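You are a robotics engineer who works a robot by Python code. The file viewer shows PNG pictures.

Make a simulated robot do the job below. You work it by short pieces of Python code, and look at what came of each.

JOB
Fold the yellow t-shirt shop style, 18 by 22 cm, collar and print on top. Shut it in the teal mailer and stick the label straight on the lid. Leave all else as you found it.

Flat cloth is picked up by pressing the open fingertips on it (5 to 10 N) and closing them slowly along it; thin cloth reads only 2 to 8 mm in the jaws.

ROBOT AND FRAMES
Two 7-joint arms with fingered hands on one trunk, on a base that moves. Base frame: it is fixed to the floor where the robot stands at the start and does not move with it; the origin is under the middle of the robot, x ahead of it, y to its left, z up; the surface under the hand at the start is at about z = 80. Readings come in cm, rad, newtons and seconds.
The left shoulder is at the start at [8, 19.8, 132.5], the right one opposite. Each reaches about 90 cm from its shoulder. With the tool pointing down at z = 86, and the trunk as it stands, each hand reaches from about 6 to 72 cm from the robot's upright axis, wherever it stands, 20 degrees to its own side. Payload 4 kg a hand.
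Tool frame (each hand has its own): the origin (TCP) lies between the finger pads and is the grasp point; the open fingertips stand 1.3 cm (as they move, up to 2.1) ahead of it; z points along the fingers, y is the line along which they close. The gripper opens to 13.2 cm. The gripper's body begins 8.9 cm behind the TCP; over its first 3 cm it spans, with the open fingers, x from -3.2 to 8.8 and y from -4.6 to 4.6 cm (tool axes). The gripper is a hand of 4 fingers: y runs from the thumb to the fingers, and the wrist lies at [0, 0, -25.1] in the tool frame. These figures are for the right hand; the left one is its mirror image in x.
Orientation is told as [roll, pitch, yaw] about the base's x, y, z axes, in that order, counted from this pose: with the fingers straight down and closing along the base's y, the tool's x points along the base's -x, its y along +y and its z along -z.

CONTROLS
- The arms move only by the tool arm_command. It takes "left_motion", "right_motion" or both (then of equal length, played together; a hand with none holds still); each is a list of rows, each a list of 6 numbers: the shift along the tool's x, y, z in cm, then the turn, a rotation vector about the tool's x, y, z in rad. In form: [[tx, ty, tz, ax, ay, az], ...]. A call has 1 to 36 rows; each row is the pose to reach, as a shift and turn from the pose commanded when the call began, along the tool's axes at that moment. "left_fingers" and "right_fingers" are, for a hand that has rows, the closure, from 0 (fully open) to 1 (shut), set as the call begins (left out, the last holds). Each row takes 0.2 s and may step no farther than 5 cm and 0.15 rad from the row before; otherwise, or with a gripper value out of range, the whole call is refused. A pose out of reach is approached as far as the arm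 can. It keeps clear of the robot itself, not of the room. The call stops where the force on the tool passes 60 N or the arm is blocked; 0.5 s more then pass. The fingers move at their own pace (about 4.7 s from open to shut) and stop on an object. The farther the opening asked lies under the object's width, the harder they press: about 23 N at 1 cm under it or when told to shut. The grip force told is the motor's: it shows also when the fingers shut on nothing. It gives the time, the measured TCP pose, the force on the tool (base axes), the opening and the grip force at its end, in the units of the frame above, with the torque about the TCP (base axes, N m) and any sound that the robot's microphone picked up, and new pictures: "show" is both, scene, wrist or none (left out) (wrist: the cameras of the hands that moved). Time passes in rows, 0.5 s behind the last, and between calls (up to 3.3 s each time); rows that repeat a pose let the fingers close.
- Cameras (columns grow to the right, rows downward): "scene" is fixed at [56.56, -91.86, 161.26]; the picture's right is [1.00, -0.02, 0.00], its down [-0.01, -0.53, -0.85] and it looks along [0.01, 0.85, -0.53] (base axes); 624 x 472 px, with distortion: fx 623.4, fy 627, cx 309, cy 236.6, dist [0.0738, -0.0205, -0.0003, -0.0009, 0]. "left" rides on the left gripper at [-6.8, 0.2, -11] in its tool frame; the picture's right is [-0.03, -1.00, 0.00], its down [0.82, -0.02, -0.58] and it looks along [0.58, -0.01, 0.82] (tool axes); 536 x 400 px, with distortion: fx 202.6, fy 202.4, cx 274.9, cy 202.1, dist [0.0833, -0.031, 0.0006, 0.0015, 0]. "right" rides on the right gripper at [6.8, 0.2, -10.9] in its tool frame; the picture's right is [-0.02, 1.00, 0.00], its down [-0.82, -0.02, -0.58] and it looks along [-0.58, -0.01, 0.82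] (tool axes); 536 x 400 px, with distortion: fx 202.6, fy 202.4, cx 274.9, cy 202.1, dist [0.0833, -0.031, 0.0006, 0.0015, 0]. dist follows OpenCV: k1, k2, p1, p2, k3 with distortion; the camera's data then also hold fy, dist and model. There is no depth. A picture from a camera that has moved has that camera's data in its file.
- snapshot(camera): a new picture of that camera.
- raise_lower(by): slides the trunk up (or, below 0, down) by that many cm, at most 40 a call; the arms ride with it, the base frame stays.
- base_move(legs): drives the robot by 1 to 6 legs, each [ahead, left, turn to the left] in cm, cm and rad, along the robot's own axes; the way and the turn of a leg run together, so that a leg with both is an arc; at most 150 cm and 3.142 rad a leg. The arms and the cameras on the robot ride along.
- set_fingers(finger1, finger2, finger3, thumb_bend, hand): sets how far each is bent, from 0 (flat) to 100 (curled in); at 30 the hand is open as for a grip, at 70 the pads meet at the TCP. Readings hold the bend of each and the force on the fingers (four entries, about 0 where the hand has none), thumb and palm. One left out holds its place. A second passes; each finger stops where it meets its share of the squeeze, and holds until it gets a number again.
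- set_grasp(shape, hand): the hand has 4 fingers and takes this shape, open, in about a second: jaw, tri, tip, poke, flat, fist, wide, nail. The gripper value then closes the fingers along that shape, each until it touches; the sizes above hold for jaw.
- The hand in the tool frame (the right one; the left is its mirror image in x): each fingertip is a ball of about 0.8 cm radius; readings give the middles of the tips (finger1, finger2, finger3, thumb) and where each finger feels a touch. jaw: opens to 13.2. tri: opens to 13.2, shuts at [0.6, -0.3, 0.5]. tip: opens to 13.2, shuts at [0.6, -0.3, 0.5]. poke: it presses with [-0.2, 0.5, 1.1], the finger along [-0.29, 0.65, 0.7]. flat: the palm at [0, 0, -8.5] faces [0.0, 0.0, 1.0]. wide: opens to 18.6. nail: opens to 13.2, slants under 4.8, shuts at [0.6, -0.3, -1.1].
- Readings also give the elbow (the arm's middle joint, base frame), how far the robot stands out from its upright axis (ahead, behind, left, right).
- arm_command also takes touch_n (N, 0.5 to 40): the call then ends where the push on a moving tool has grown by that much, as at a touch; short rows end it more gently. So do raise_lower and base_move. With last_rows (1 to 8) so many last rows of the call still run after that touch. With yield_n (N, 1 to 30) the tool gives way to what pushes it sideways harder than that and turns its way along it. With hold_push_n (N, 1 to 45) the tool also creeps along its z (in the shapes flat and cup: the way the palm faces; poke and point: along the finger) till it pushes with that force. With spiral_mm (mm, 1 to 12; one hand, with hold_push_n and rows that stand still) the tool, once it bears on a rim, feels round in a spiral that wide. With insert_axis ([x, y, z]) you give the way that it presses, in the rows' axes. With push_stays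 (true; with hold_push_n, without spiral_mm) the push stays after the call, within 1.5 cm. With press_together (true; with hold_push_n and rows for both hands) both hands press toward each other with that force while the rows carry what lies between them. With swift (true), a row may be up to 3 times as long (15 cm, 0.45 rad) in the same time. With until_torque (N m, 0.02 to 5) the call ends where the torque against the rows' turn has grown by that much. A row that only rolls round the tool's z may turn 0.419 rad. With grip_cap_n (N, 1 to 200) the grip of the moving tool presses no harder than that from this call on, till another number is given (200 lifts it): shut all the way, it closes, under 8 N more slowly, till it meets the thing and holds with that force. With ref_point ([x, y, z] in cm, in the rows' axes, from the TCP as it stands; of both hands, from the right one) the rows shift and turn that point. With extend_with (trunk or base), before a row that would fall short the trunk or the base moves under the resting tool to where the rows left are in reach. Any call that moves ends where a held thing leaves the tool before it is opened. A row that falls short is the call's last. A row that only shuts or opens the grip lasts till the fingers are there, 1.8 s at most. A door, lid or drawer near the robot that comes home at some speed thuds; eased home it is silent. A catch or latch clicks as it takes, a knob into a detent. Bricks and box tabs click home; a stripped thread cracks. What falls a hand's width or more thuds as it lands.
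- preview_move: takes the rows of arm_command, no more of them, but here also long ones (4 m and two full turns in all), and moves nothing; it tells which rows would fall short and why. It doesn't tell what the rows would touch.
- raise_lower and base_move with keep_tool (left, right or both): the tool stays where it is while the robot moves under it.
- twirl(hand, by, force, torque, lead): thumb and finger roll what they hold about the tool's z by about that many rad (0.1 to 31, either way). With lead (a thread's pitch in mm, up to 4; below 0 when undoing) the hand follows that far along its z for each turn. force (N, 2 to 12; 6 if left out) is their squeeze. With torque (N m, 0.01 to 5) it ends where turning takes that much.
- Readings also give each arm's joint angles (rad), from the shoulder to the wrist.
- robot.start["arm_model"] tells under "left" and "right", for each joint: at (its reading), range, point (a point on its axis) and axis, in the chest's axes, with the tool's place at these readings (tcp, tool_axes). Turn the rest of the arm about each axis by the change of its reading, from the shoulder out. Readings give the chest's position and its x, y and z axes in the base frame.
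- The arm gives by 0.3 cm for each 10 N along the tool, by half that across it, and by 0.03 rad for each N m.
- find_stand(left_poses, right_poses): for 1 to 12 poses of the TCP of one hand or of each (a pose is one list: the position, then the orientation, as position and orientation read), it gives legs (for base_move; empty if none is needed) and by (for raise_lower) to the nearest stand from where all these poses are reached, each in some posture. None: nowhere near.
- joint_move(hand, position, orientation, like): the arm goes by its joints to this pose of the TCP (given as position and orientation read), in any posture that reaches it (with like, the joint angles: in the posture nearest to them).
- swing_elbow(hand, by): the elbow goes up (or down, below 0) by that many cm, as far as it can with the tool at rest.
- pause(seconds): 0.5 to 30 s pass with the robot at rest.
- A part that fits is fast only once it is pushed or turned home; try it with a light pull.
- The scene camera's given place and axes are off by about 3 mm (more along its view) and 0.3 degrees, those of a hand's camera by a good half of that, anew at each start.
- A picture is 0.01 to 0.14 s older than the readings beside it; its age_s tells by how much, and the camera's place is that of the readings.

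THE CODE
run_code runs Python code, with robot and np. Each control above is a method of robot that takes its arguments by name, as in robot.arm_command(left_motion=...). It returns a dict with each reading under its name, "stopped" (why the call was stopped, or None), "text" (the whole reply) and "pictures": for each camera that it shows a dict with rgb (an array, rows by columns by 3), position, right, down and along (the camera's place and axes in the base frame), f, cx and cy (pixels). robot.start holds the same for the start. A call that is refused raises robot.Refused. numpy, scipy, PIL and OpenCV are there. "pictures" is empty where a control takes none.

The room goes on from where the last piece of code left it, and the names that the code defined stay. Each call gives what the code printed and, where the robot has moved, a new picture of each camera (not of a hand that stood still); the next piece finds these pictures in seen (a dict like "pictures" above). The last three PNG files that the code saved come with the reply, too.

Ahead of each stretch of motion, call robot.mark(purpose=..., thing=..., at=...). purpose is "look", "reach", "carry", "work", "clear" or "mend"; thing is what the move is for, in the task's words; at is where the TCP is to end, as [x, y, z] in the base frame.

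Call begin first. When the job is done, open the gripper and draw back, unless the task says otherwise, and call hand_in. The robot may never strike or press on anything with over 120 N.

Request:
begin()

```text
The code runs in /workdir/runs/start0.
time: 0.0
left_position: [34.73, 17.37, 98.13]
left_orientation: [0.0, 0.0, 0.0]
left_force: [0.0, 0.0, 0.0]
left_wrist_torque: [0.0, 0.0, 0.0]
left_finger_gap: 13.19
left_gripper_force: 0.0
left_shape: jaw
left_bend: [30.0, 30.0, 30.0, 30.0]
left_finger forces: [0.1, 0.1, 0.0, 0.0, 0.0, 0.0]
left_fingertips: [[-1.76, 7.43, 0.47], [1.81, 7.39, 0.37], [1.81, -7.41, 0.55], [-1.77, -7.39, 0.49]]
left_joint angles: [-0.089, -1.051, 1.662, 1.44, 1.892, 2.812, -2.731]
left_elbow: [6.0, 19.9, 112.5]
right_position: [36.27, -13.9, 96.07]
right_orientation: [0.0, 0.0, 0.0]
right_force: [0.0, 0.0, 0.0]
right_wrist_torque: [0.0, 0.0, 0.0]
right_finger_gap: 13.19
right_gripper_force: 0.3
right_shape: jaw
right_bend: [30.0, 30.0, 30.0, 30.0]
right_finger forces: [0.0, 0.0, 0.0, 0.0, 0.0, 0.0]
right_fingertips: [[1.73, 7.41, 0.47], [-1.87, 7.4, 0.49], [-1.81, -7.35, 0.46], [1.84, -7.46, 0.48]]
right_joint angles: [-0.204, -0.855, 1.487, 1.429, 1.847, 2.861, 0.48]
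right_elbow: [8.2, -19.7, 110.1]
trunk travel left (down, up): [-73.5, 10.5]
robot x, y, heading: [-0.36, -0.06, -0.001]
stands out: [44.0, 28.0, 28.0, 29.0]
chest position: [0.1, 0.01, 132.5]
chest axes: [[1.0, 0.0, -0.0008], [0.0, 1.0, 0.0], [0.0008, 0.0, 1.0]]
at 0 s; pictures: scene, right, left
```

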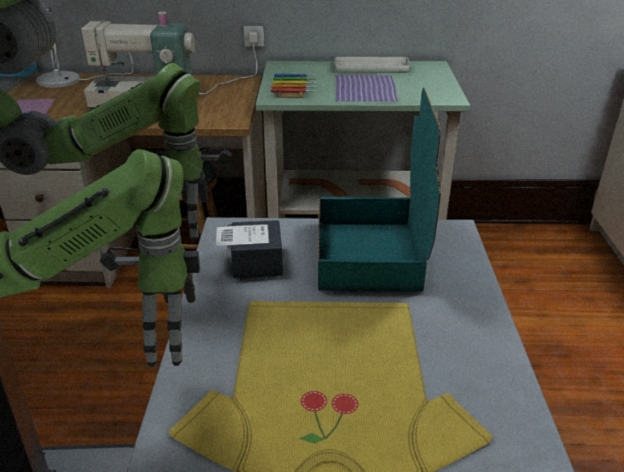

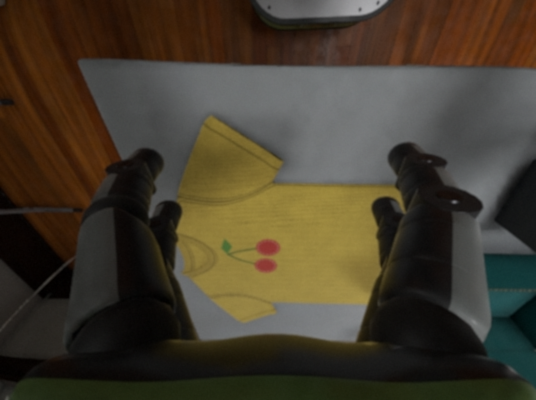

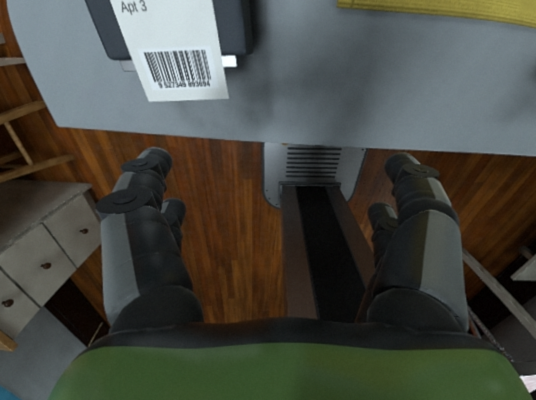

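```python
import cv2, json
from PIL import Image
S=robot.start
print(S.keys())
for k,p in S['pictures'].items():
    print(k,{a:(b if a!='rgb' else b.shape) for a,b in p.items()})
print(S['arm_model'])
def save(img,name,sc=2,crop=None):
    if crop is not None:
        x0,y0,x1,y1=crop; img=img[y0:y1,x0:x1]
    Image.fromarray(cv2.resize(img,None,fx=sc,fy=sc,interpolation=cv2.INTER_CUBIC)).save(name)
P0=S['pictures']
save(P0['scene']['rgb'],'s.png',2.5)
save(P0['scene']['rgb'],'box.png',5,(200,70,470,310))
save(P0['right']['rgb'],'r.png',2.5)
```

```text
dict_keys(['stopped', 'text', 'time', 'left_position', 'left_orientation', 'left_force', 'left_wrist_torque', 'left_finger_gap', 'left_gripper_force', 'left_shape', 'left_bend', 'left_finger forces', 'left_fingertips', 'left_joint angles', 'left_elbow', 'right_position', 'right_orientation', 'right_force', 'right_wrist_torque', 'right_finger_gap', 'right_gripper_force', 'right_shape', 'right_bend', 'right_finger forces', 'right_fingertips', 'right_joint angles', 'right_elbow', 'trunk travel left (down, up)', 'robot x, y, heading', 'stands out', 'chest position', 'chest axes', 'pictures', 'arm_model'])
scene {'position': array([ 56.56, -91.86, 161.26]), 'right': array([ 0.9999, -0.0172,  0.    ]), 'down': array([-0.0091, -0.5296, -0.8482]), 'along': array([ 0.0146,  0.848 , -0.5297]), 'f': 623.4, 'cx': 309.0, 'cy': 236.6, 'fy': 627.0, 'dist': array([ 0.0738, -0.0205, -0.0003, -0.0009,  0.    ]), 'model': 'radial', 'age_s': 0.035, 'rgb': (472, 624, 3)}
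right {'position': array([ 29.47, -13.76, 107.05]), 'right': array([ 2.550e-02,  9.997e-01, -1.000e-04]), 'down': array([ 0.8164, -0.0207,  0.5772]), 'along': array([ 0.5769, -0.0147, -0.8166]), 'f': 202.6, 'cx': 274.9, 'cy': 202.1, 'fy': 202.4, 'dist': array([ 0.0833, -0.031 ,  0.0006,  0.0015,  0.    ]), 'model': 'radial', 'age_s': 0.021, 'rgb': (400, 536, 3)}
left {'position': array([ 41.63,  17.55, 109.03]), 'right': array([ 2.430e-02, -9.997e-01,  8.000e-04]), 'down': array([-0.816 , -0.0193,  0.5778]), 'along': array([-0.5776, -0.0147, -0.8162]), 'f': 202.6, 'cx': 274.9, 'cy': 202.1, 'fy': 202.4, 'dist': array([ 0.0833, -0.031 ,  0.0006,  0.0015,  0.    ]), 'model': 'radial', 'age_s': 0.031, 'rgb': (400, 536, 3)}
{'left': {'at': [-0.08866, -1.05156, 1.66068, 1.4399, 1.89264, 2.81173, -2.73161], 'range': [[-1.8675, 1.8675], [-1.15192, 2.16421], [-0.45379, 1.65806], [0.03491, 2.56563], [-2.86234, 2.86234], [-2.86234, 2.86234], [-3.00197, 3.00197]], 'point': [[7.89, 19.75, 10.03], [7.9, 19.75, 0.02], [-6.62, 21.04, -8.32], [5.9, 19.93, -20.03], [16.19, 19.01, -18.72], [34.53, 17.38, -9.16], [34.54, 17.37, -16.16]], 'axis': [[-0.0008, 0.0, 1.0], [-0.0886, -0.9961, -0.0001], [-0.0886, -0.9961, -0.0001], [-0.0886, -0.9961, -0.0001], [-0.8839, 0.0787, -0.461], [-0.795, 0.3457, 0.4984], [-0.002, 0.0006, 1.0]], 'slides': [False, False, False, False, False, False, False], 'tcp': [34.58, 17.36, -34.29], 'tool_axes': [[-1.0, 0.0003, -0.002], [0.0003, 1.0, -0.0006], [0.002, -0.0006, -1.0]]}, 'right': {'at': [-0.20455, -0.85469, 1.48667, 1.4289, 1.84726, 2.85972, 0.48031], 'range': [[-1.8675, 1.8675], [-1.15192, 2.16421], [-0.45379, 1.65806], [0.03491, 2.56563], [-2.86234, 2.86234], [-2.86234, 2.86234], [-3.00197, 3.00197]], 'point': [[7.89, -19.76, 10.02], [7.9, -19.76, 0.02],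 [-4.5, -22.33, -11.02], [8.07, -19.73, -22.43], [18.16, -17.63, -21.0], [36.08, -13.91, -11.22], [36.09, -13.91, -18.22]], 'axis': [[0.0008, 0.0, -1.0], [0.2031, -0.9792, 0.0001], [0.2031, -0.9792, 0.0001], [0.2031, -0.9792, 0.0001], [0.8635, 0.1792, 0.4714], [0.7684, 0.4007, -0.4989], [0.0014, 0.0003, -1.0]], 'slides': [False, False, False, False, False, False, False], 'tcp': [36.12, -13.91, -36.36], 'tool_axes': [[-1.0, -0.0006, -0.0014], [-0.0006, 1.0, 0.0003], [0.0014, 0.0003, -1.0]]}}
at 0 s; pictures: s.png, box.png, r.png
```

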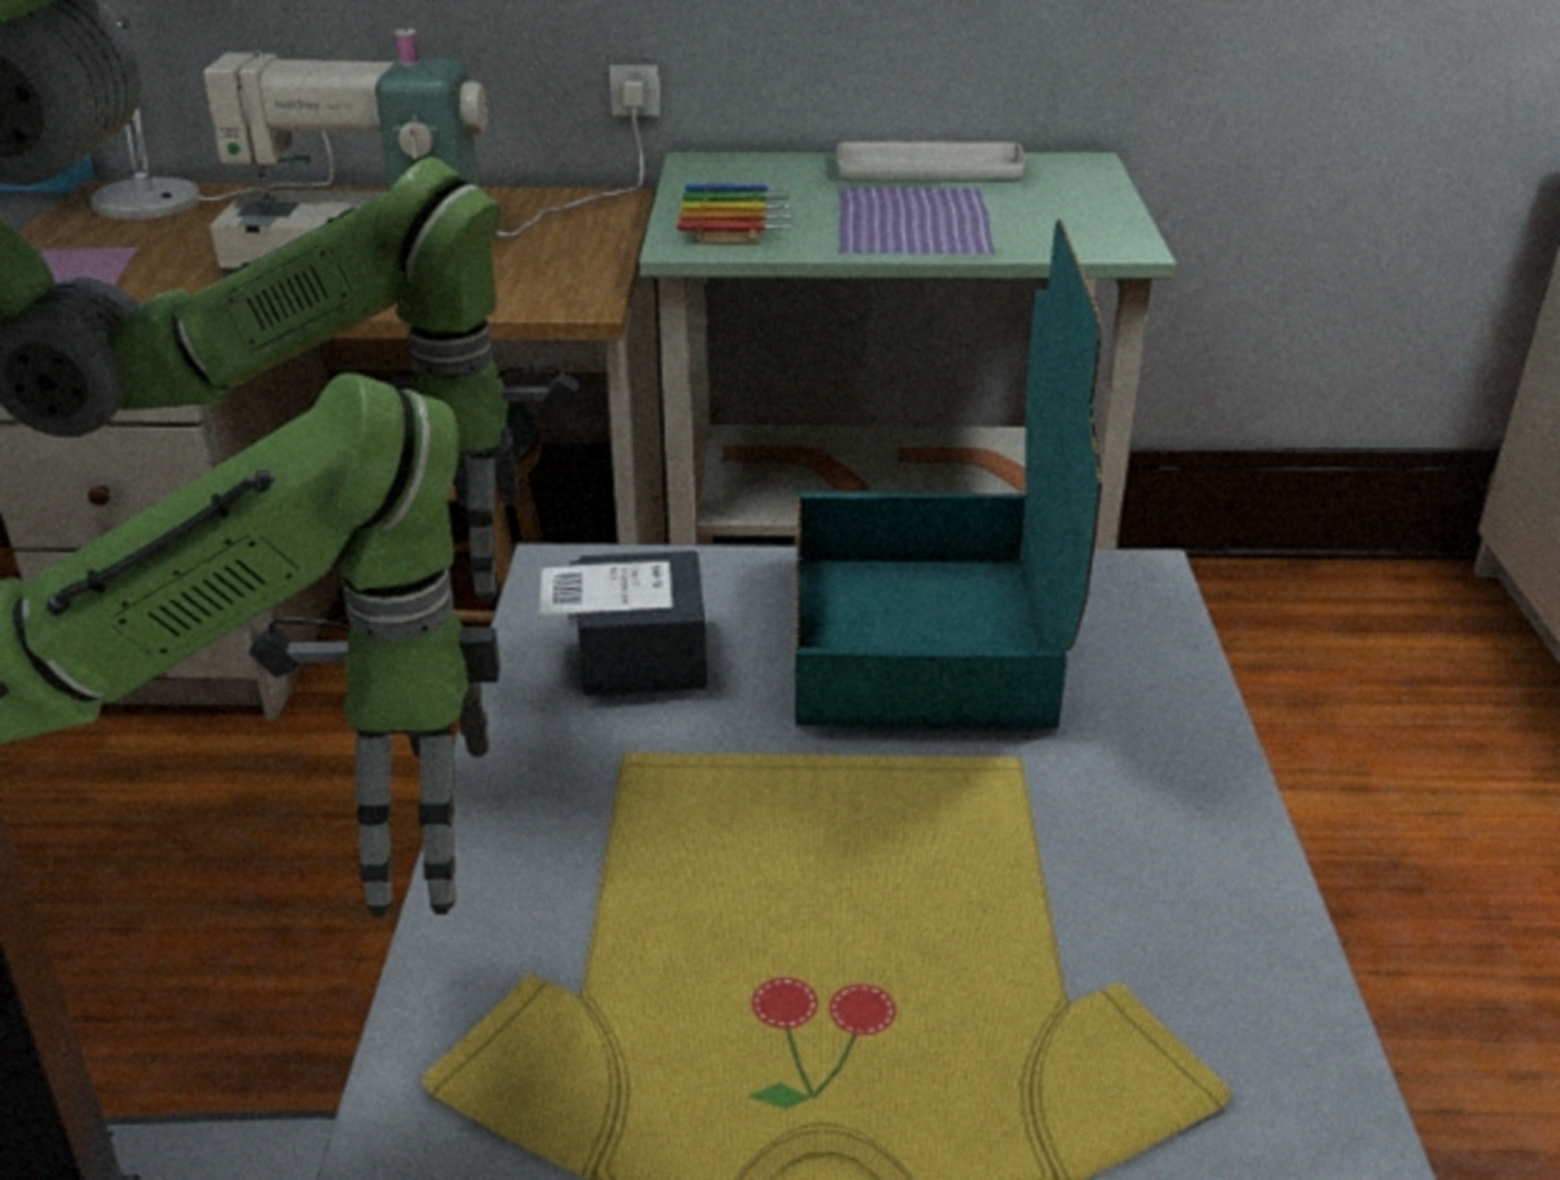

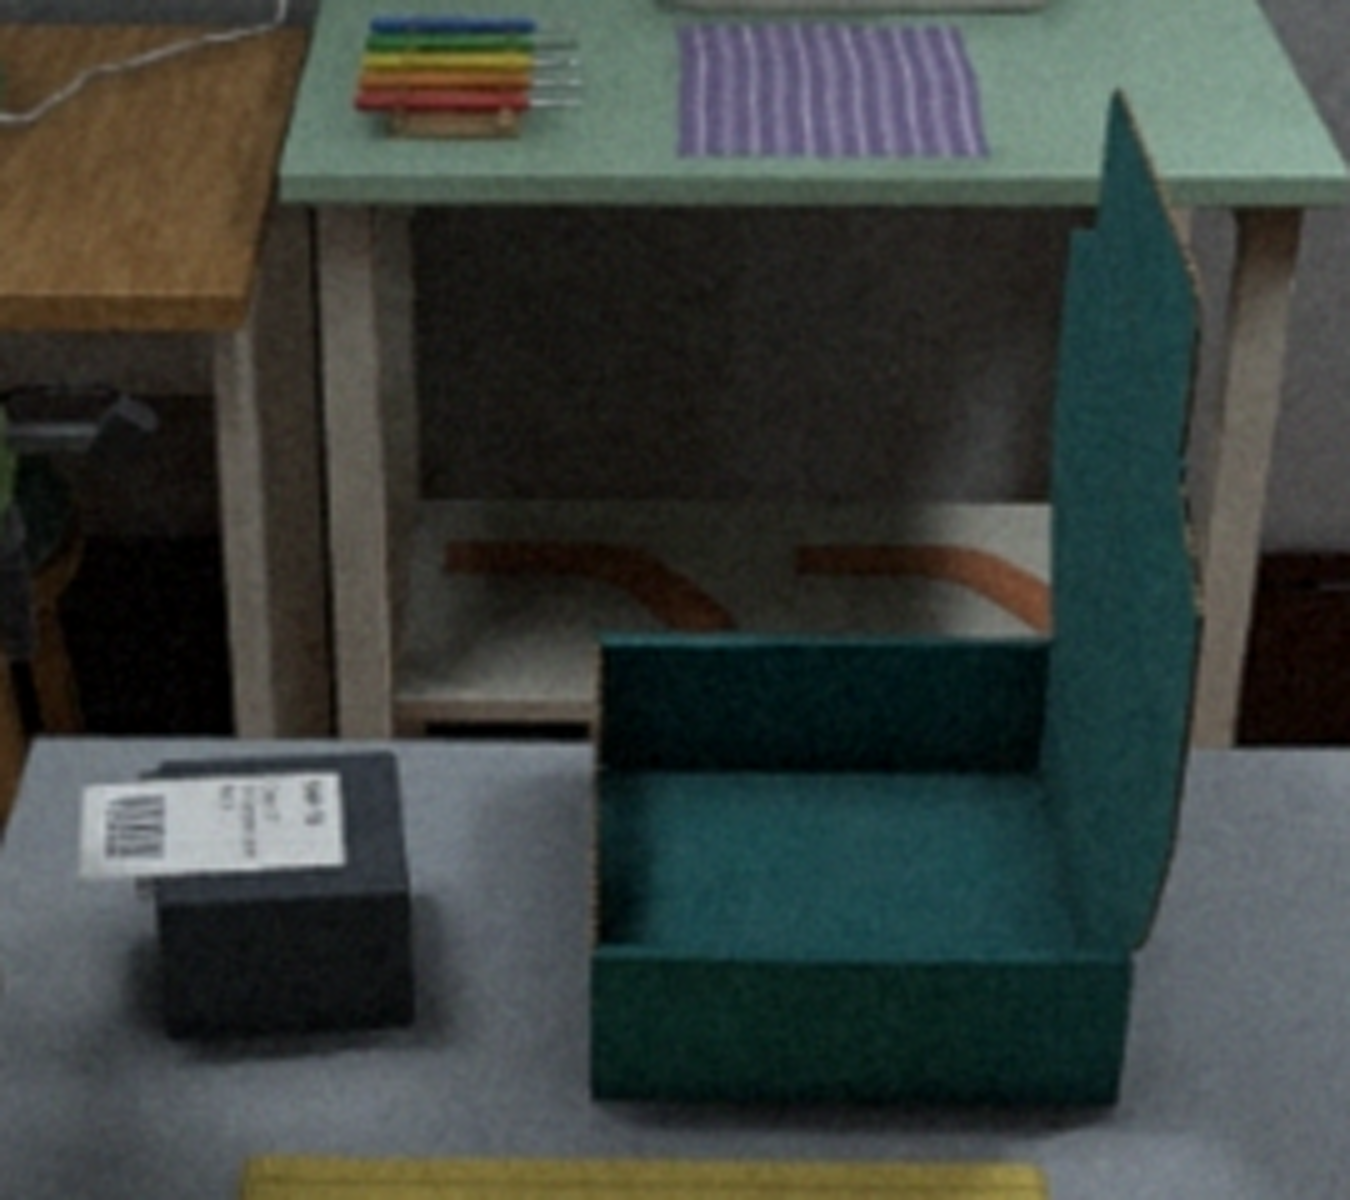

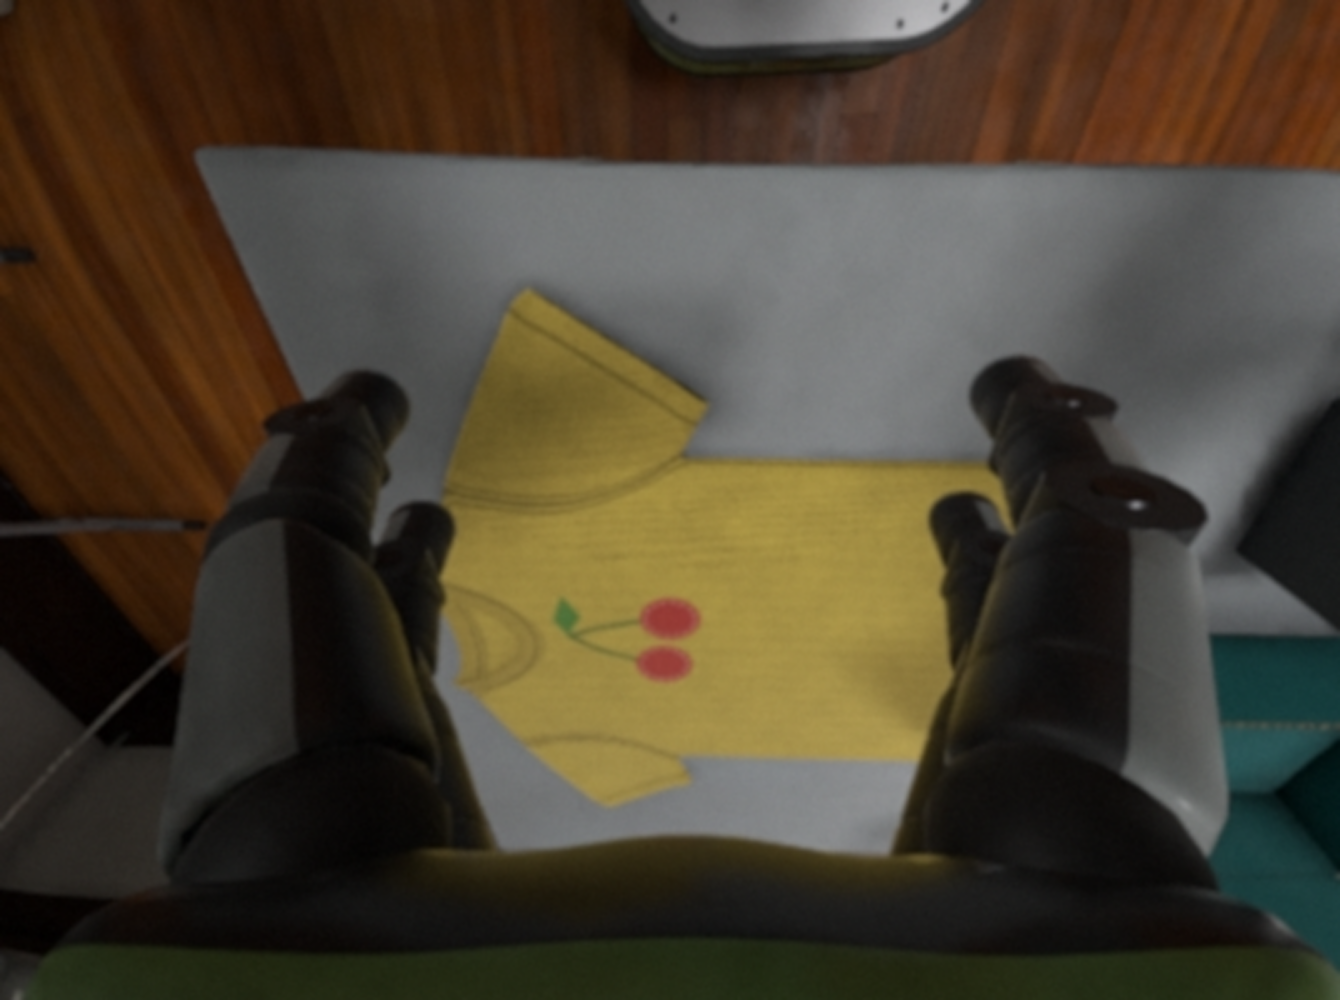

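```python
def K_of(p): return np.array([[p['f'],0,p['cx']],[0,p.get('fy',p['f']),p['cy']],[0,0,1.]])
def Rc(p): return np.array([p['right'],p['down'],p['along']],float)
def proj(p,X):
    X=np.atleast_2d(np.array(X,float)); c=(X-p['position'])@Rc(p).T
    x=c[:,0]/c[:,2]; y=c[:,1]/c[:,2]; k1,k2,p1,p2,k3=p['dist']; r2=x*x+y*y
    f=1+k1*r2+k2*r2**2+k3*r2**3
    xd=x*f+2*p1*x*y+p2*(r2+2*x*x); yd=y*f+p1*(r2+2*y*y)+2*p2*x*y
    uv=np.stack([p['f']*xd+p['cx'],p.get('fy',p['f'])*yd+p['cy']],1)
    uv[(c[:,2]<=0)|(r2>3.2)]=-1e4
    return uv
def ray(p,u,v):
    n=cv2.undistortPointsIter(np.array([[[u,v]]],float),K_of(p),np.array(p['dist'],float),None,None,(3,50,1e-9))[0,0]
    d=Rc(p).T@np.array([n[0],n[1],1]); return d/np.linalg.norm(d)
def bp(p,u,v,z=80.):
    d=ray(p,u,v); t=(z-p['position'][2])/d[2]; return p['position']+t*d
def bpax(p,u,v,ax,val):
    d=ray(p,u,v); t=(val-p['position'][ax])/d[ax]; return p['position']+t*d
def tri(obs):
    A=np.zeros((3,3));b=np.zeros(3)
    for p,u,v in obs:
        d=ray(p,u,v);M=np.eye(3)-np.outer(d,d);A+=M;b+=M@p['position']
    X=np.linalg.solve(A,b)
    return X,[float(np.linalg.norm(np.cross(X-p['position'],ray(p,u,v)))) for p,u,v in obs]
def ortho(p,name,z=80.,xr=(20,100),yr=(-50,55),sc=12,grid=5,gain=1.3):
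    xs=np.arange(xr[0],xr[1],1/sc); ys=np.arange(yr[1],yr[0],-1/sc)
    XX,YY=np.meshgrid(xs,ys); uv=proj(p,np.stack([XX.ravel(),YY.ravel(),np.full(XX.size,z)],1))
    im=cv2.remap(p['rgb'],uv[:,0].reshape(XX.shape).astype('f4'),uv[:,1].reshape(XX.shape).astype('f4'),cv2.INTER_CUBIC)
    im=np.clip(im*gain,0,255).astype('u1'); raw=im.copy()
    if grid:
        ov=im.copy()
        for x in np.arange(np.ceil(xr[0]/grid)*grid,xr[1],grid):
            c=int(round((x-xr[0])*sc)); cv2.line(ov,(c,0),(c,im.shape[0]),(255,255,255),1)
        for y in np.arange(np.ceil(yr[0]/grid)*grid,yr[1],grid):
            r=int(round((yr[1]-y)*sc)); cv2.line(ov,(0,r),(im.shape[1],r),(255,255,255),1)
        im=cv2.addWeighted(im,.7,ov,.3,0)
        for x in np.arange(np.ceil(xr[0]/grid)*grid,xr[1],grid):
            cv2.putText(im,'%g'%x,(int((x-xr[0])*sc)+2,14),0,.45,(255,80,80),1)
        for y in np.arange(np.ceil(yr[0]/grid)*grid,yr[1],grid):
            cv2.putText(im,'%g'%y,(2,int((yr[1]-y)*sc)-2),0,.45,(255,80,80),1)
    if name: Image.fromarray(im).save(name)
    return raw
np.set_printoptions(precision=2,suppress=True)
ortho(P0['scene'],'o1.png'); ortho(P0['right'],'o2.png'); 
save(P0['left']['rgb'],'l.png',2.5)
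sc_,r_,l_=P0['scene'],P0['right'],P0['left']
print(tri([(sc_,784/2.5,1001/2.5),(r_,669/2.5,617/2.5)]))
print(tri([(sc_,425/2.5,1082/2.5),(r_,528/2.5,288/2.5)]))
print(tri([(sc_,532/2.5,977/2.5),(r_,708/2.5,405/2.5)]))
print(tri([(sc_,623/2.5,756/2.5),(l_,336,6)]))
print(tri([(sc_,200+80/5,70+877/5),(l_,228,98)]))
print(tri([(sc_,200+84/5,70+784/5),(l_,148,101)]))
```

```text
(array([ 58.57, -15.78,  80.67]), [0.17218250650535616, 0.17218250650536718])
(array([ 35.19, -21.67,  80.36]), [0.06189595484025537, 0.06189595484026601])
(array([ 41.21, -12.95,  80.68]), [0.076212790438247, 0.0762127904382417])
(array([45.67, 11.63, 80.61]), [0.19552786736392558, 0.19552786736391248])
(array([38.44, 21.7 , 88.31]), [0.02294135893529649, 0.02294135893527242])
(array([37.94, 28.63, 88.8 ]), [0.018300912173574192, 0.01830091217357904])
at 0 s; pictures: o1.png, o2.png, l.png
```

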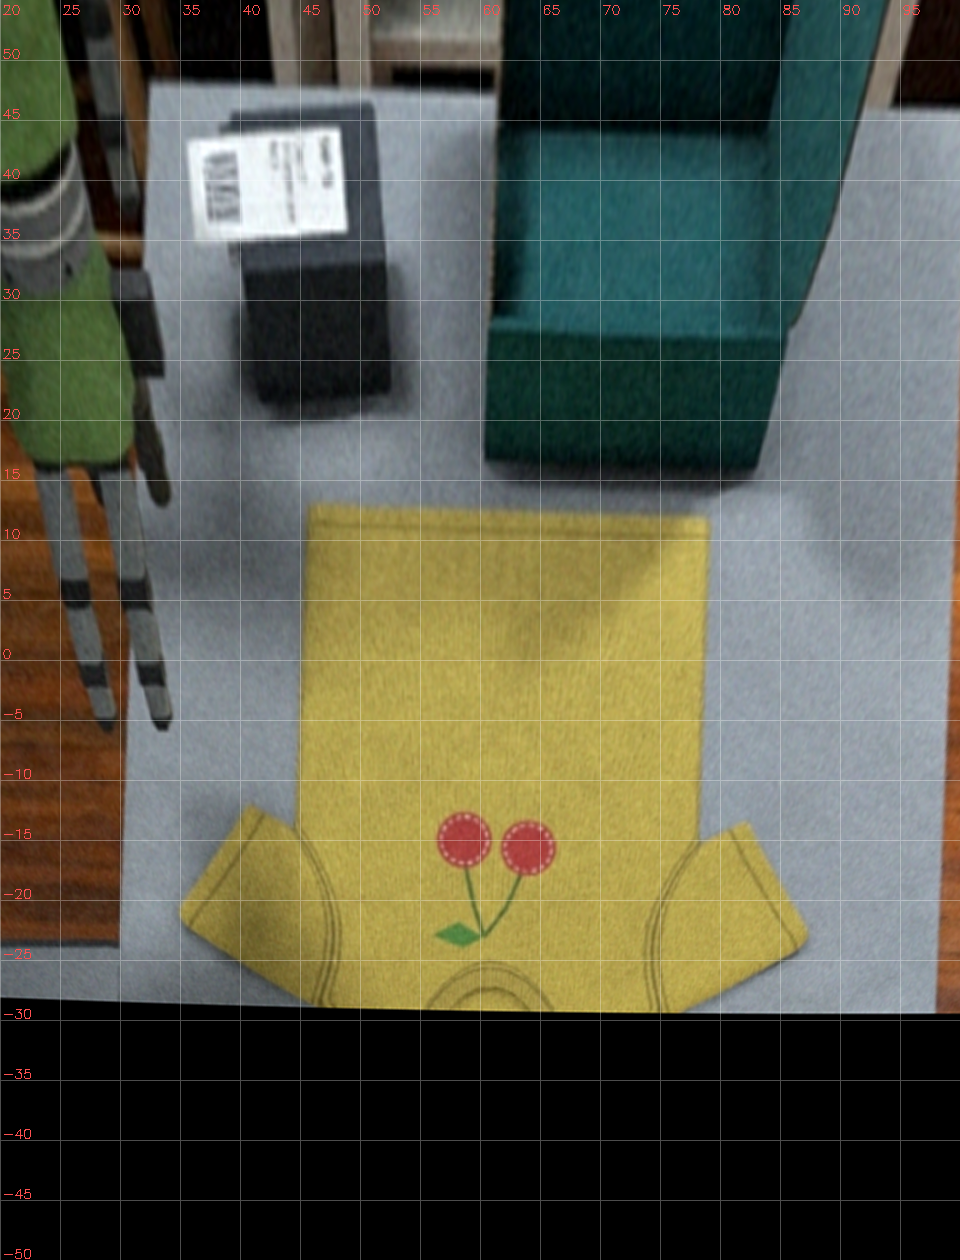

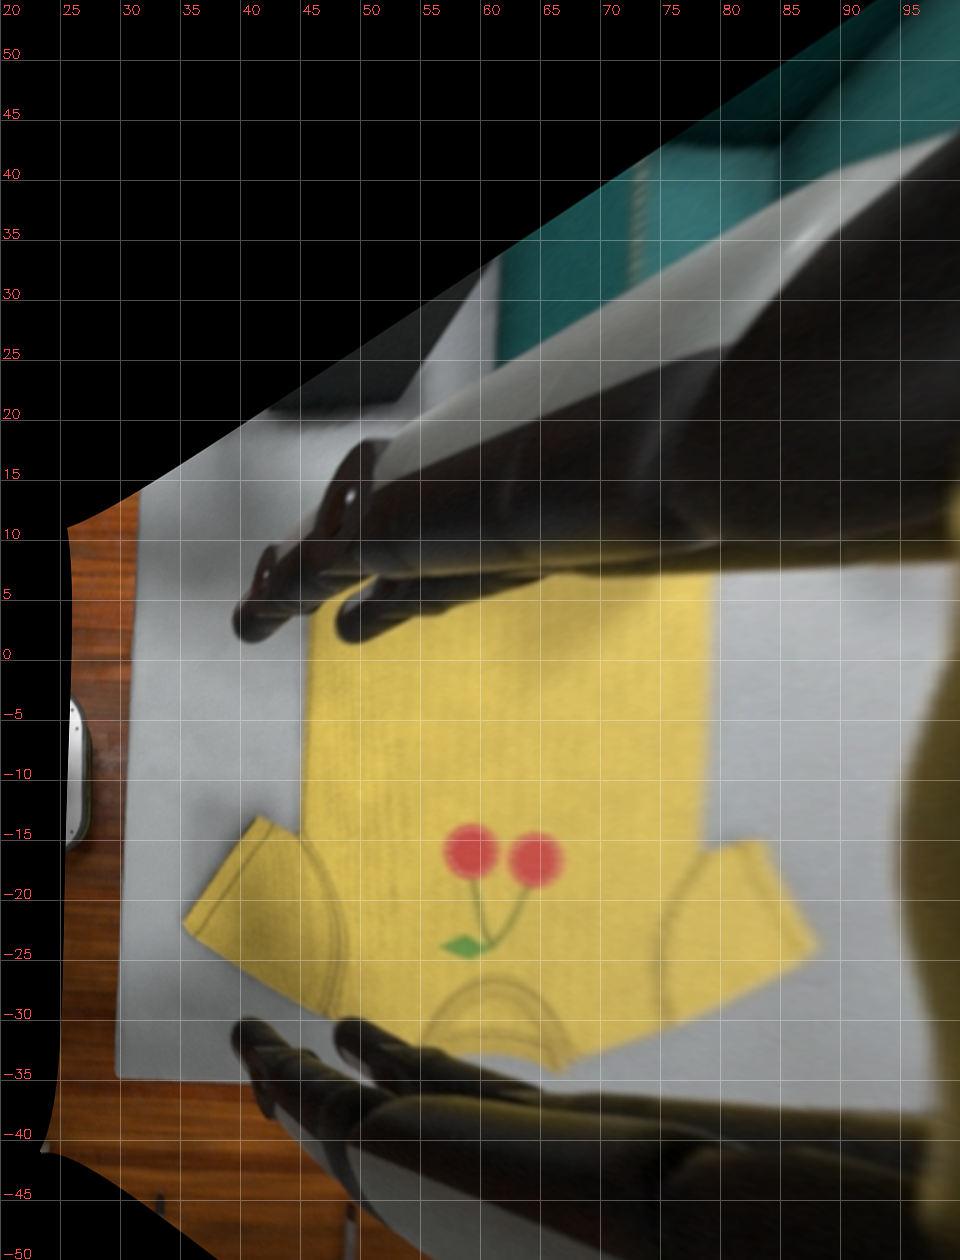

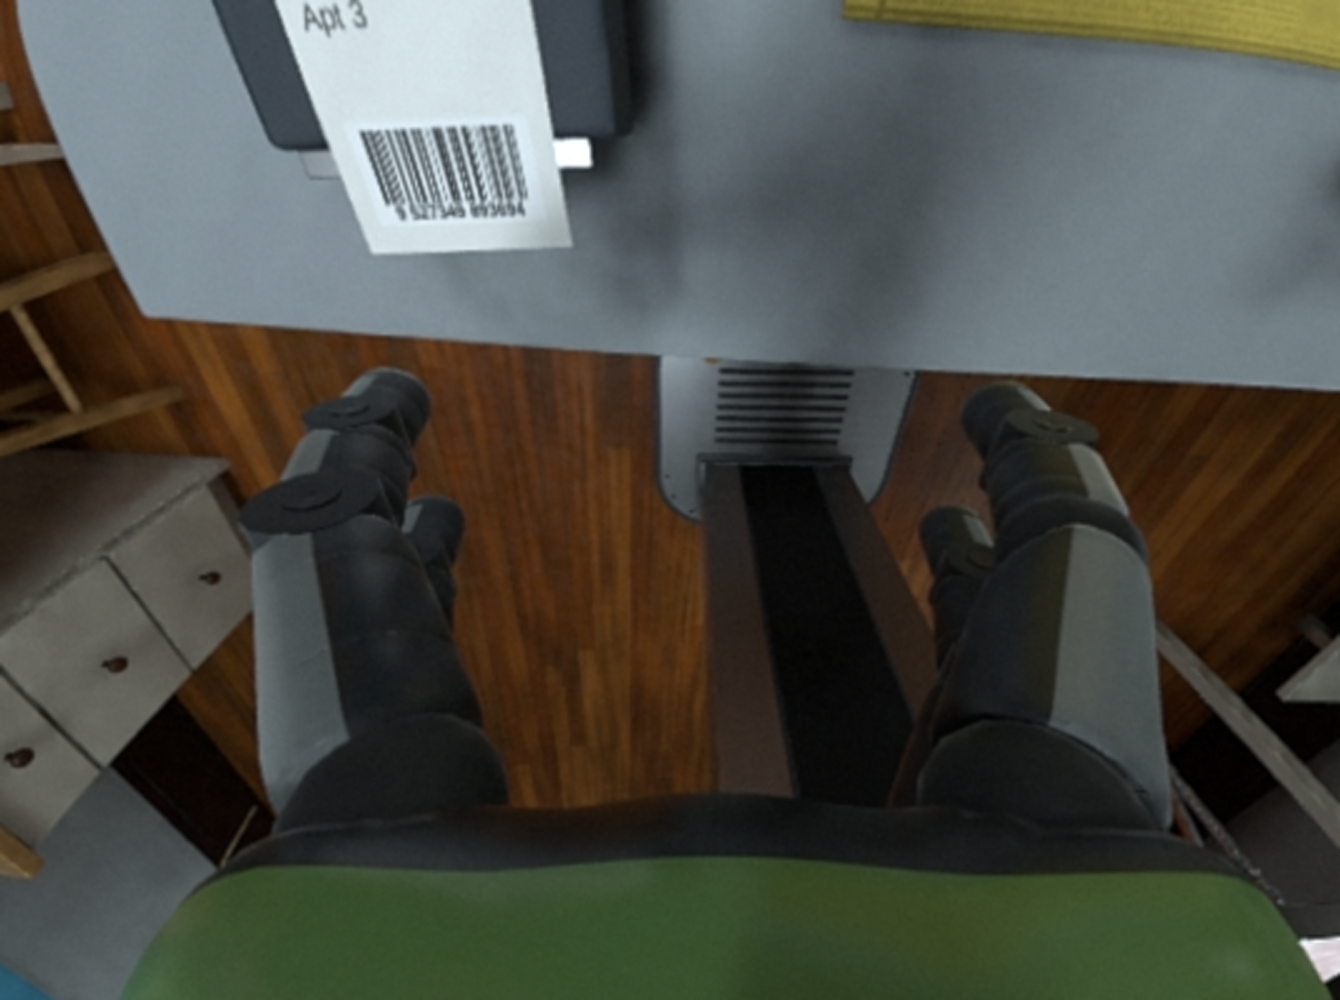

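```python
from scipy.spatial.transform import Rotation as Ro
ims=[]
for i in range(8):
    r=robot.snapshot(camera='scene'); ims.append(r['pictures']['scene']['rgb'].astype(float))
print(r.keys(), np.abs(ims[0]-ims[1]).mean())
avg=np.mean(ims,0)
g=(255*(avg/255)**0.7).astype('u1')
save(g,'box.png',6,(300,75,470,305))
save(g,'lab.png',10,(200,205,300,290))
print('table corner',tri([(sc_,515/2.5,545/2.5),(l_,146/2.5,316/2.5)]))
for z in (15,25,35): print('base front',z,bp(r_,320,22,z), bp(l_,775/2.5,462/2.5,z))
```

```text
dict_keys(['stopped', 'text', 'taken', 'pictures']) 2.899559068520933
table corner (array([33.15, 44.48, 81.8 ]), [0.18439521488111604, 0.18439521488111316])
base front 15 [21.52  1.35 15.  ] [-13.13  -2.62  15.  ]
base front 25 [22.38 -0.29 25.  ] [-7.3  -0.47 25.  ]
base front 35 [23.25 -1.93 35.  ] [-1.48  1.67 35.  ]
at 0 s; pictures: box.png, lab.png
```

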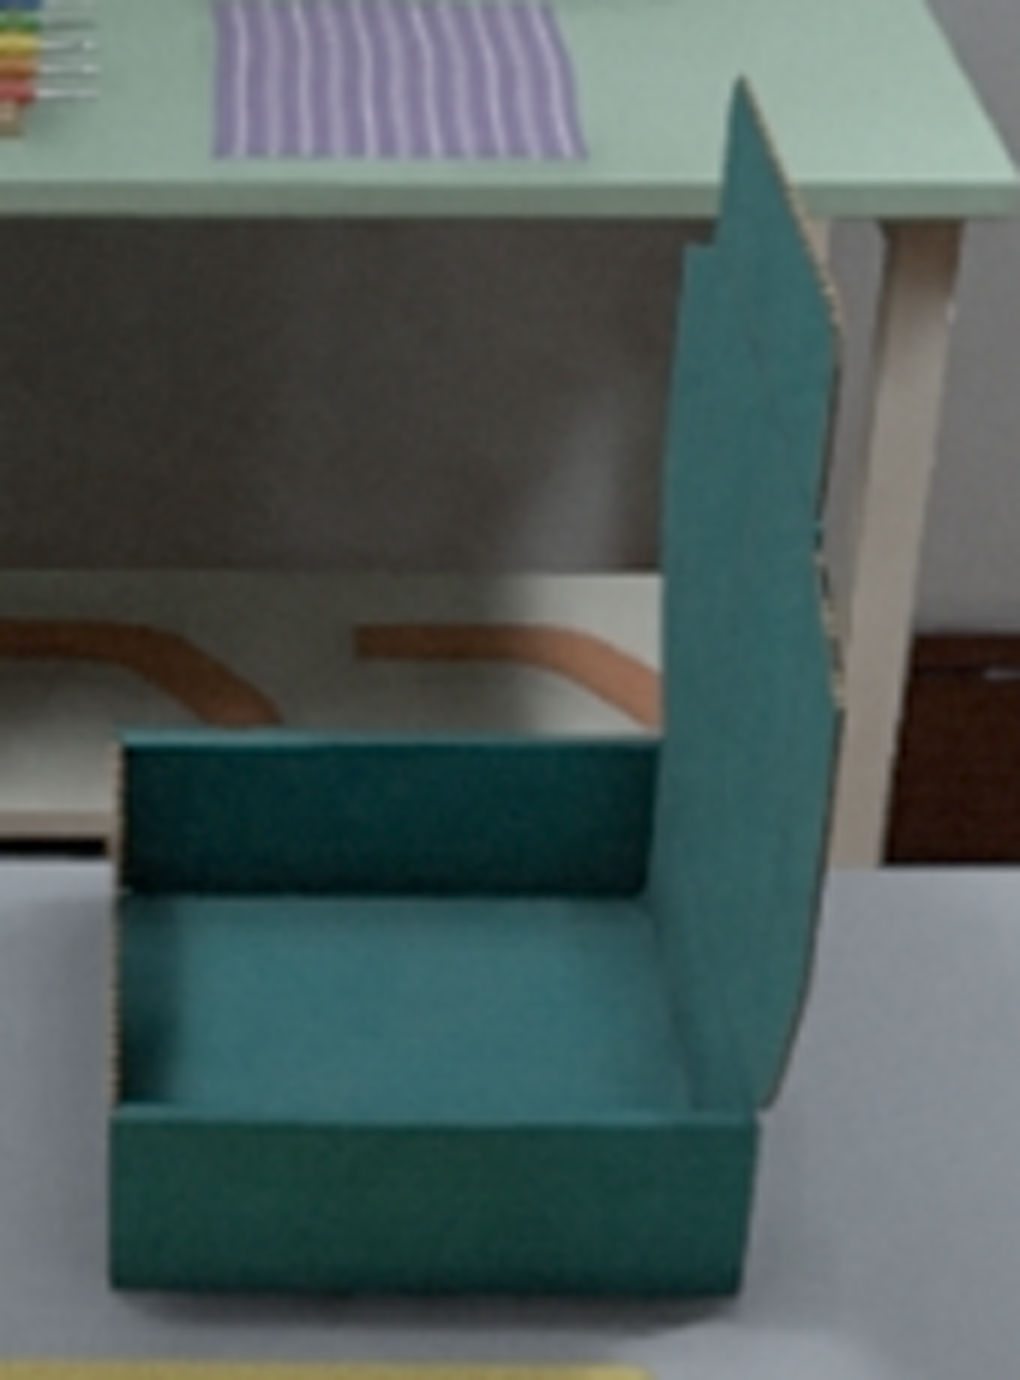

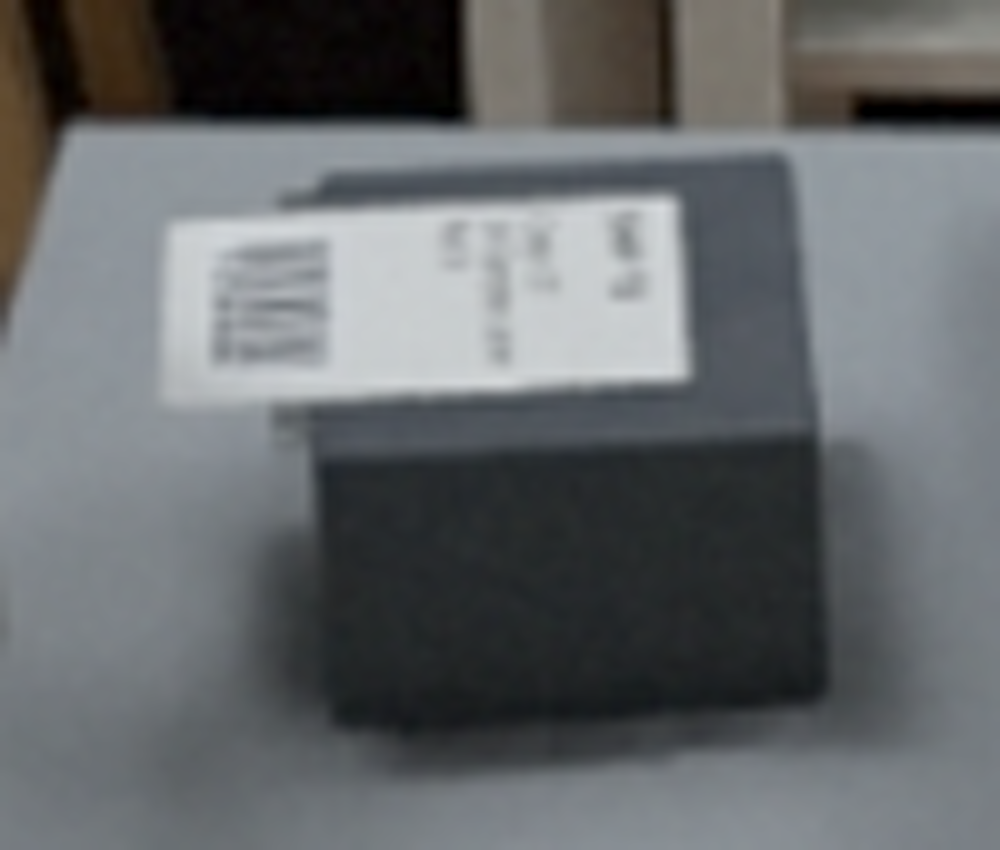

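```python
from scipy.optimize import least_squares
AM=S['arm_model']
R0=np.diag([-1.,1,-1])
def Rrpy(r,p,y): return Ro.from_euler('xyz',[r,p,y]).as_matrix()@R0
def rpy_of(R): return Ro.from_matrix(R@R0.T).as_euler('xyz')
def Rx(a): return Ro.from_rotvec([a,0,0]).as_matrix()
def Ry(a): return Ro.from_rotvec([0,a,0]).as_matrix()
def Rz(a): return Ro.from_rotvec([0,0,a]).as_matrix()
def _rot(ax,a):
    x,y,z=ax; Kk=np.array([[0,-z,y],[z,0,-x],[-y,x,0]]); return np.eye(3)+np.sin(a)*Kk+(1-np.cos(a))*Kk@Kk
def fk(h,q):
    m=AM[h]; R=np.eye(3); t=np.zeros(3); pts=[]
    for i in range(7):
        p=np.array(m['point'][i]); ax=np.array(m['axis'][i]); ax=ax/np.linalg.norm(ax)
        pts.append(R@p+t)
        Ri=_rot(ax,q[i]-m['at'][i]); t=t+R@(p-Ri@p); R=R@Ri
    return R@np.array(m['tcp'])+t, R@np.array(m['tool_axes']).T, np.array(pts)
def ik(h,pos,R,chest,q0=None,head=0.):
    m=AM[h]; rg=np.array(m['range']); q0=np.clip(np.array(m['at'] if q0 is None else q0),rg[:,0]+.011,rg[:,1]-.011)
    Hc=Rz(head); pc=Hc.T@(np.array(pos)-chest); Rc_=Hc.T@R
    def f(q):
        p,Rr,_=fk(h,q); return np.r_[p-pc,20*Ro.from_matrix(Rr@Rc_.T).as_rotvec(),0.02*(q-q0)]
    s=least_squares(f,q0,bounds=(rg[:,0]+.01,rg[:,1]-.01),max_nfev=60)
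    return s.x,np.linalg.norm(s.fun[:6])
for cz in (132.5,122,112):
  print('chest z',cz)
  for z in (81.5,100,118):
    for tilt in (0,0.5):
      ok=[]
      for x in range(20,90,4):
        q,e=ik('right',[x,-25,z],Ry(-tilt)@Rrpy(0,0,np.pi/2),np.array([0,0,cz]),q0=[-.2,-.5,1.2,1,1.5,2.4,-1.2])
        if e<.15: ok.append(x)
      print(z,tilt,ok[:1],ok[-1:],len(ok))
```

```text
chest z 132.5
81.5 0 [20] [64] 12
81.5 0.5 [36] [72] 10
100 0 [48] [72] 7
100 0.5 [28] [80] 14
118 0 [64] [68] 2
118 0.5 [52] [84] 9
chest z 122
81.5 0 [20] [68] 13
81.5 0.5 [28] [80] 14
100 0 [56] [72] 5
100 0.5 [32] [84] 14
118 0 [68] [68] 1
118 0.5 [60] [80] 6
chest z 112
81.5 0 [48] [72] 7
81.5 0.5 [28] [84] 15
100 0 [68] [68] 1
100 0.5 [56] [80] 7
118 0 [64] [64] 1
118 0.5 [20] [76] 6
at 0 s; pictures: none, as the robot has not moved
```

```python
pts=dict(hemN=(623,756),hemF=(1022,760),pitN=(583,993),pitF=(1067,1000),tipN=(425,1082),tipF=(1231,1098),cufN=(532,977),cufF=(1120,983),collar=(826,1124))
for k,(u,v) in pts.items(): print(k,bp(sc_,u/2.5-.3,v/2.5-.3,80.4))
ptr=dict(pitN=(686,457),tipN=(528,288),cufN=(708,405),tipF=(609,806),cufF=(691,781),shN=(443,492),neckF=(457,686),collar=(538,645),tabc=(196,150),tabe=(1330,168))
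for k,(u,v) in ptr.items(): print('R',k,bp(r_,u/2.5-.3,v/2.5-.3,80.4))
print('L hemN',bp(l_,843/2.5,15/2.5,80.4), bp(l_,1335/2.5,68/2.5,80.4),bp(l_,146/2.5,316/2.5,80),bp(l_,1335/2.5,388/2.5,80))
for z in (15,25): print('base',bp(l_,655/2.5,400/2.5,z),bp(l_,915/2.5,400/2.5,z),bp(r_,632/2.5,0,z),bp(r_,980/2.5,0,z))

from scipy.interpolate import CubicSpline,PchipInterpolator
from scipy.spatial.transform import Slerp
ST=dict(S)
def upd(r):
    global ST
    for k,v in r.items():
        if k!='pictures': ST[k]=v
    return r
def cur(h): return np.array(ST[h+'_position'],float),Rrpy(*ST[h+'_orientation'])
def brief(r=None,hands=('left','right')):
    r=ST if r is None else r
    print('t',r.get('time'),'stopped',r.get('stopped'),'base',r.get('robot x, y, heading'),'chest',r.get('chest position'))
    for h in hands:
        if h+'_position' in r: print(' ',h,r[h+'_position'],r[h+'_orientation'],'F',r[h+'_force'],'gap',r[h+'_finger_gap'],'grip',r[h+'_gripper_force'],'ff',r.get(h+'_finger forces'))
    for k in r:
        if 'sound' in k or 'heard' in k: print(k,r[k])
def sample(wps,n,ease=True,ts=None):
    """wps: list of (pos,R) incl. start; smooth curve, n rows"""
    P=np.array([w[0] for w in wps],float); Rs=Ro.from_matrix([w[1] for w in wps])
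    if ts is None:
        d=np.maximum(np.linalg.norm(np.diff(P,axis=0),axis=1),25*np.array([(Rs[i+1]*Rs[i].inv()).magnitude() for i in range(len(P)-1)]))+1e-3
        ts=np.r_[0,np.cumsum(d)]
    ts=np.array(ts,float)/ts[-1]
    u=np.arange(1,n+1)/n
    if ease and n>3:
        a=min(.3,3./n); uu=np.linspace(0,1,2001); vel=np.minimum(1,np.minimum(uu/a+.15,(1-uu)/a+.15)); c=np.cumsum(vel); c=(c-c[0])/(c[-1]-c[0]); u=np.interp(u,uu,c)
    pos=PchipInterpolator(ts,P)(u); rr=Slerp(ts,Rs)(np.clip(u,0,1)).as_matrix()
    return list(zip(pos,rr))
def torows(h,poses):
    p0,Rr=cur(h)
    return [list(map(float,np.r_[Rr.T@(p-p0),Ro.from_matrix(Rr.T@R).as_rotvec()])) for p,R in poses]
def maxstep(h,poses):
    ps=[cur(h)]+list(poses)
    return max(np.linalg.norm(ps[i+1][0]-ps[i][0]) for i in range(len(poses))),max(Ro.from_matrix(ps[i+1][1]@ps[i][1].T).magnitude() for i in range(len(poses)))
def plan(L=None,R=None,v=4.0,w=0.135,n=None,ts=None,ease=True):
    W={h:[cur(h)]+[(np.array(p,float),q) for p,q in x] for h,x in (('left',L),('right',R)) if x is not None}
    for k in ([n] if n else range(1,73)):
        out={h:sample(x,k,ease,ts) for h,x in W.items()}
        ms=[maxstep(h,o) for h,o in out.items()]
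        if all(m[0]<=v and m[1]<=w for m in ms): break
    return out
def prev(pl):
    r=robot.preview_move(**{h+'_motion':torows(h,o) for h,o in pl.items()}); print(len(list(pl.values())[0]),'rows:',r['text']); return r
def run(pl,lf=None,rf=None,quiet=False,**kw):
    a={h+'_motion':torows(h,o) for h,o in pl.items()}
    if lf is not None: a['left_fingers']=lf
    if rf is not None: a['right_fingers']=rf
    r=upd(robot.arm_command(**a,**kw))
    if not quiet: brief(r,tuple(pl))
    return r
def still(hands,n): return {h:[cur(h)]*n for h in hands}
def checkik(h,poses,chest=None,q=None,head=None,verbose=True):
    chest=np.array(ST['chest position'] if chest is None else chest,float); q=np.array(ST[h+'_joint angles'] if q is None else q)
    head=ST['robot x, y, heading'][2] if head is None else head
    es=[];qs=[]
    for p,R in poses:
        q,e=ik(h,p,R,chest,q,head); es.append(e); qs.append(q)
    if verbose: print(h,'err',np.round(es,1),'qend',q)
    return np.array(qs),np.array(es)
```

```text
hemN [45.76 12.05 80.4 ]
hemF [79.1  10.96 80.4 ]
pitN [ 44.73 -14.24  80.4 ]
pitF [ 78.1  -15.42  80.4 ]
tipN [ 35.2  -21.62  80.4 ]
tipF [ 87.08 -23.73  80.4 ]
cufN [ 41.04 -12.67  80.4 ]
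cufF [ 82.06 -13.9   80.4 ]
collar [ 61.05 -25.49  80.4 ]
R pitN [ 44.68 -14.27  80.4 ]
R tipN [ 35.09 -21.71  80.4 ]
R cufN [ 41.36 -12.94  80.4 ]
R tipF [ 87.09 -23.64  80.4 ]
R cufF [ 82.34 -14.82  80.4 ]
R shN [ 46.84 -29.46  80.4 ]
R neckF [ 66.22 -34.02  80.4 ]
R collar [ 61.41 -26.4   80.4 ]
R tabc [ 29.62 -34.27  80.4 ]
R tabe [31.44 13.28 80.4 ]
L hemN [45.5  11.43 80.4 ] [44.6  -9.59 80.4 ] [32.79 46.21 80.  ] [ 30.26 -19.92  80.  ]
base [ 0.45 22.85 15.  ] [  1.33 -27.91  15.  ] [ 15.77 -20.51  15.  ] [17.19 23.42 15.  ]
base [ 4.83 22.29 25.  ] [  5.62 -23.08  25.  ] [ 17.26 -19.78  25.  ] [18.52 19.38 25.  ]
at 0 s; pictures: none, as the robot has not moved
```

```python
TH=-0.035
ew=np.array([np.cos(TH),np.sin(TH),0]); el=np.array([-np.sin(TH),np.cos(TH),0])
HEM=np.array([62.3,11.15,0.])
def sh(s,d,z): return HEM+s*ew-d*el+np.array([0,0,z])
GL=sh(9.2,3.3,82.3); GR=sh(9.2,39.0,82.3); print(GL,GR)
RX=Rrpy(0,0,np.pi/2+TH)
robot.mark(purpose='reach',thing='yellow t-shirt',at=[float(a) for a in GR])
r=upd(robot.base_move(legs=[[8.5,-8,0]])); print(r['text'])
pl=plan(L=[(GL+[-9,0,12],Rrpy(0,0,1.1)),(GL+[0,0,3],RX)],R=[(GR+[-9,0,11],Rrpy(0,0,1.1)),(GR+[0,0,3],RX)])
prev(pl)
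for h in pl: checkik(h,pl[h])
```

```text
[71.38  7.53 82.3 ] [ 70.13 -28.15  82.3 ]
time: 1.8
left_position: [43.44, 9.2, 98.11]
left_orientation: [0.002, 0.002, 0.0]
left_force: [1.5, 0.8, 0.2]
left_wrist_torque: [-0.15, 0.22, 0.12]
left_finger_gap: 13.19
left_gripper_force: 0.0
left_shape: jaw
left_bend: [30.0, 30.0, 30.0, 30.0]
left_finger forces: [0.0, 0.0, 0.0, 0.0, 0.0, 0.1]
left_fingertips: [[-1.76, 7.43, 0.47], [1.81, 7.39, 0.37], [1.81, -7.41, 0.55], [-1.77, -7.39, 0.49]]
left_joint angles: [-0.087, -1.052, 1.663, 1.438, 1.892, 2.812, -2.733]
left_elbow: [14.5, 11.9, 112.5]
right_position: [44.97, -22.08, 95.92]
right_orientation: [0.002, 0.004, 0.0]
right_force: [0.1, 0.1, 0.0]
right_wrist_torque: [-0.04, 0.01, -0.04]
right_finger_gap: 13.19
right_gripper_force: 0.0
right_shape: jaw
right_bend: [30.0, 30.0, 30.0, 30.0]
right_finger forces: [0.0, 0.0, 0.0, 0.0, 0.0, 0.0]
right_fingertips: [[1.73, 7.41, 0.47], [-1.87, 7.4, 0.49], [-1.81, -7.35, 0.46], [1.84, -7.46, 0.48]]
right_joint angles: [-0.204, -0.853, 1.485, 1.428, 1.848, 2.859, 0.48]
right_elbow: [16.7, -27.7, 110.0]
trunk travel left (down, up): [-73.4, 10.6]
robot x, y, heading: [8.28, -8.13, 0.002]
stands out: [44.0, 28.0, 28.0, 29.0]
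chest position: [8.87, -8.24, 132.49]
chest axes: [[1.0, -0.0001, -0.0028], [0.0001, 1.0, 0.0019], [0.0028, -0.0019, 1.0]]
15 rows: every row is in reach
left fingertips at the last pose, as now bent (base frame): [[63.8, 9.7, 84.9], [63.7, 6.1, 84.9], [78.5, 5.6, 85.0], [78.6, 9.2, 85.0]]
right fingertips at the last pose, as now bent (base frame): [[62.4, -29.5, 85.0], [62.6, -25.9, 85.0], [77.4, -26.4, 85.1], [77.2, -30.0, 85.1]]
left err [0. 0. 0. 0. 0. 0. 0. 0. 0. 0. 0. 0. 0. 0. 0.] qend [-0.07  0.6   0.22  0.9   2.41  2.12 -0.69]
right err [0. 0. 0. 0. 0. 0. 0. 0. 0. 0. 0. 0. 0. 0. 0.] qend [ 0.01  0.36  0.75  0.49  2.49  1.97 -0.62]
at 2 s; pictures: scene, right, left
```

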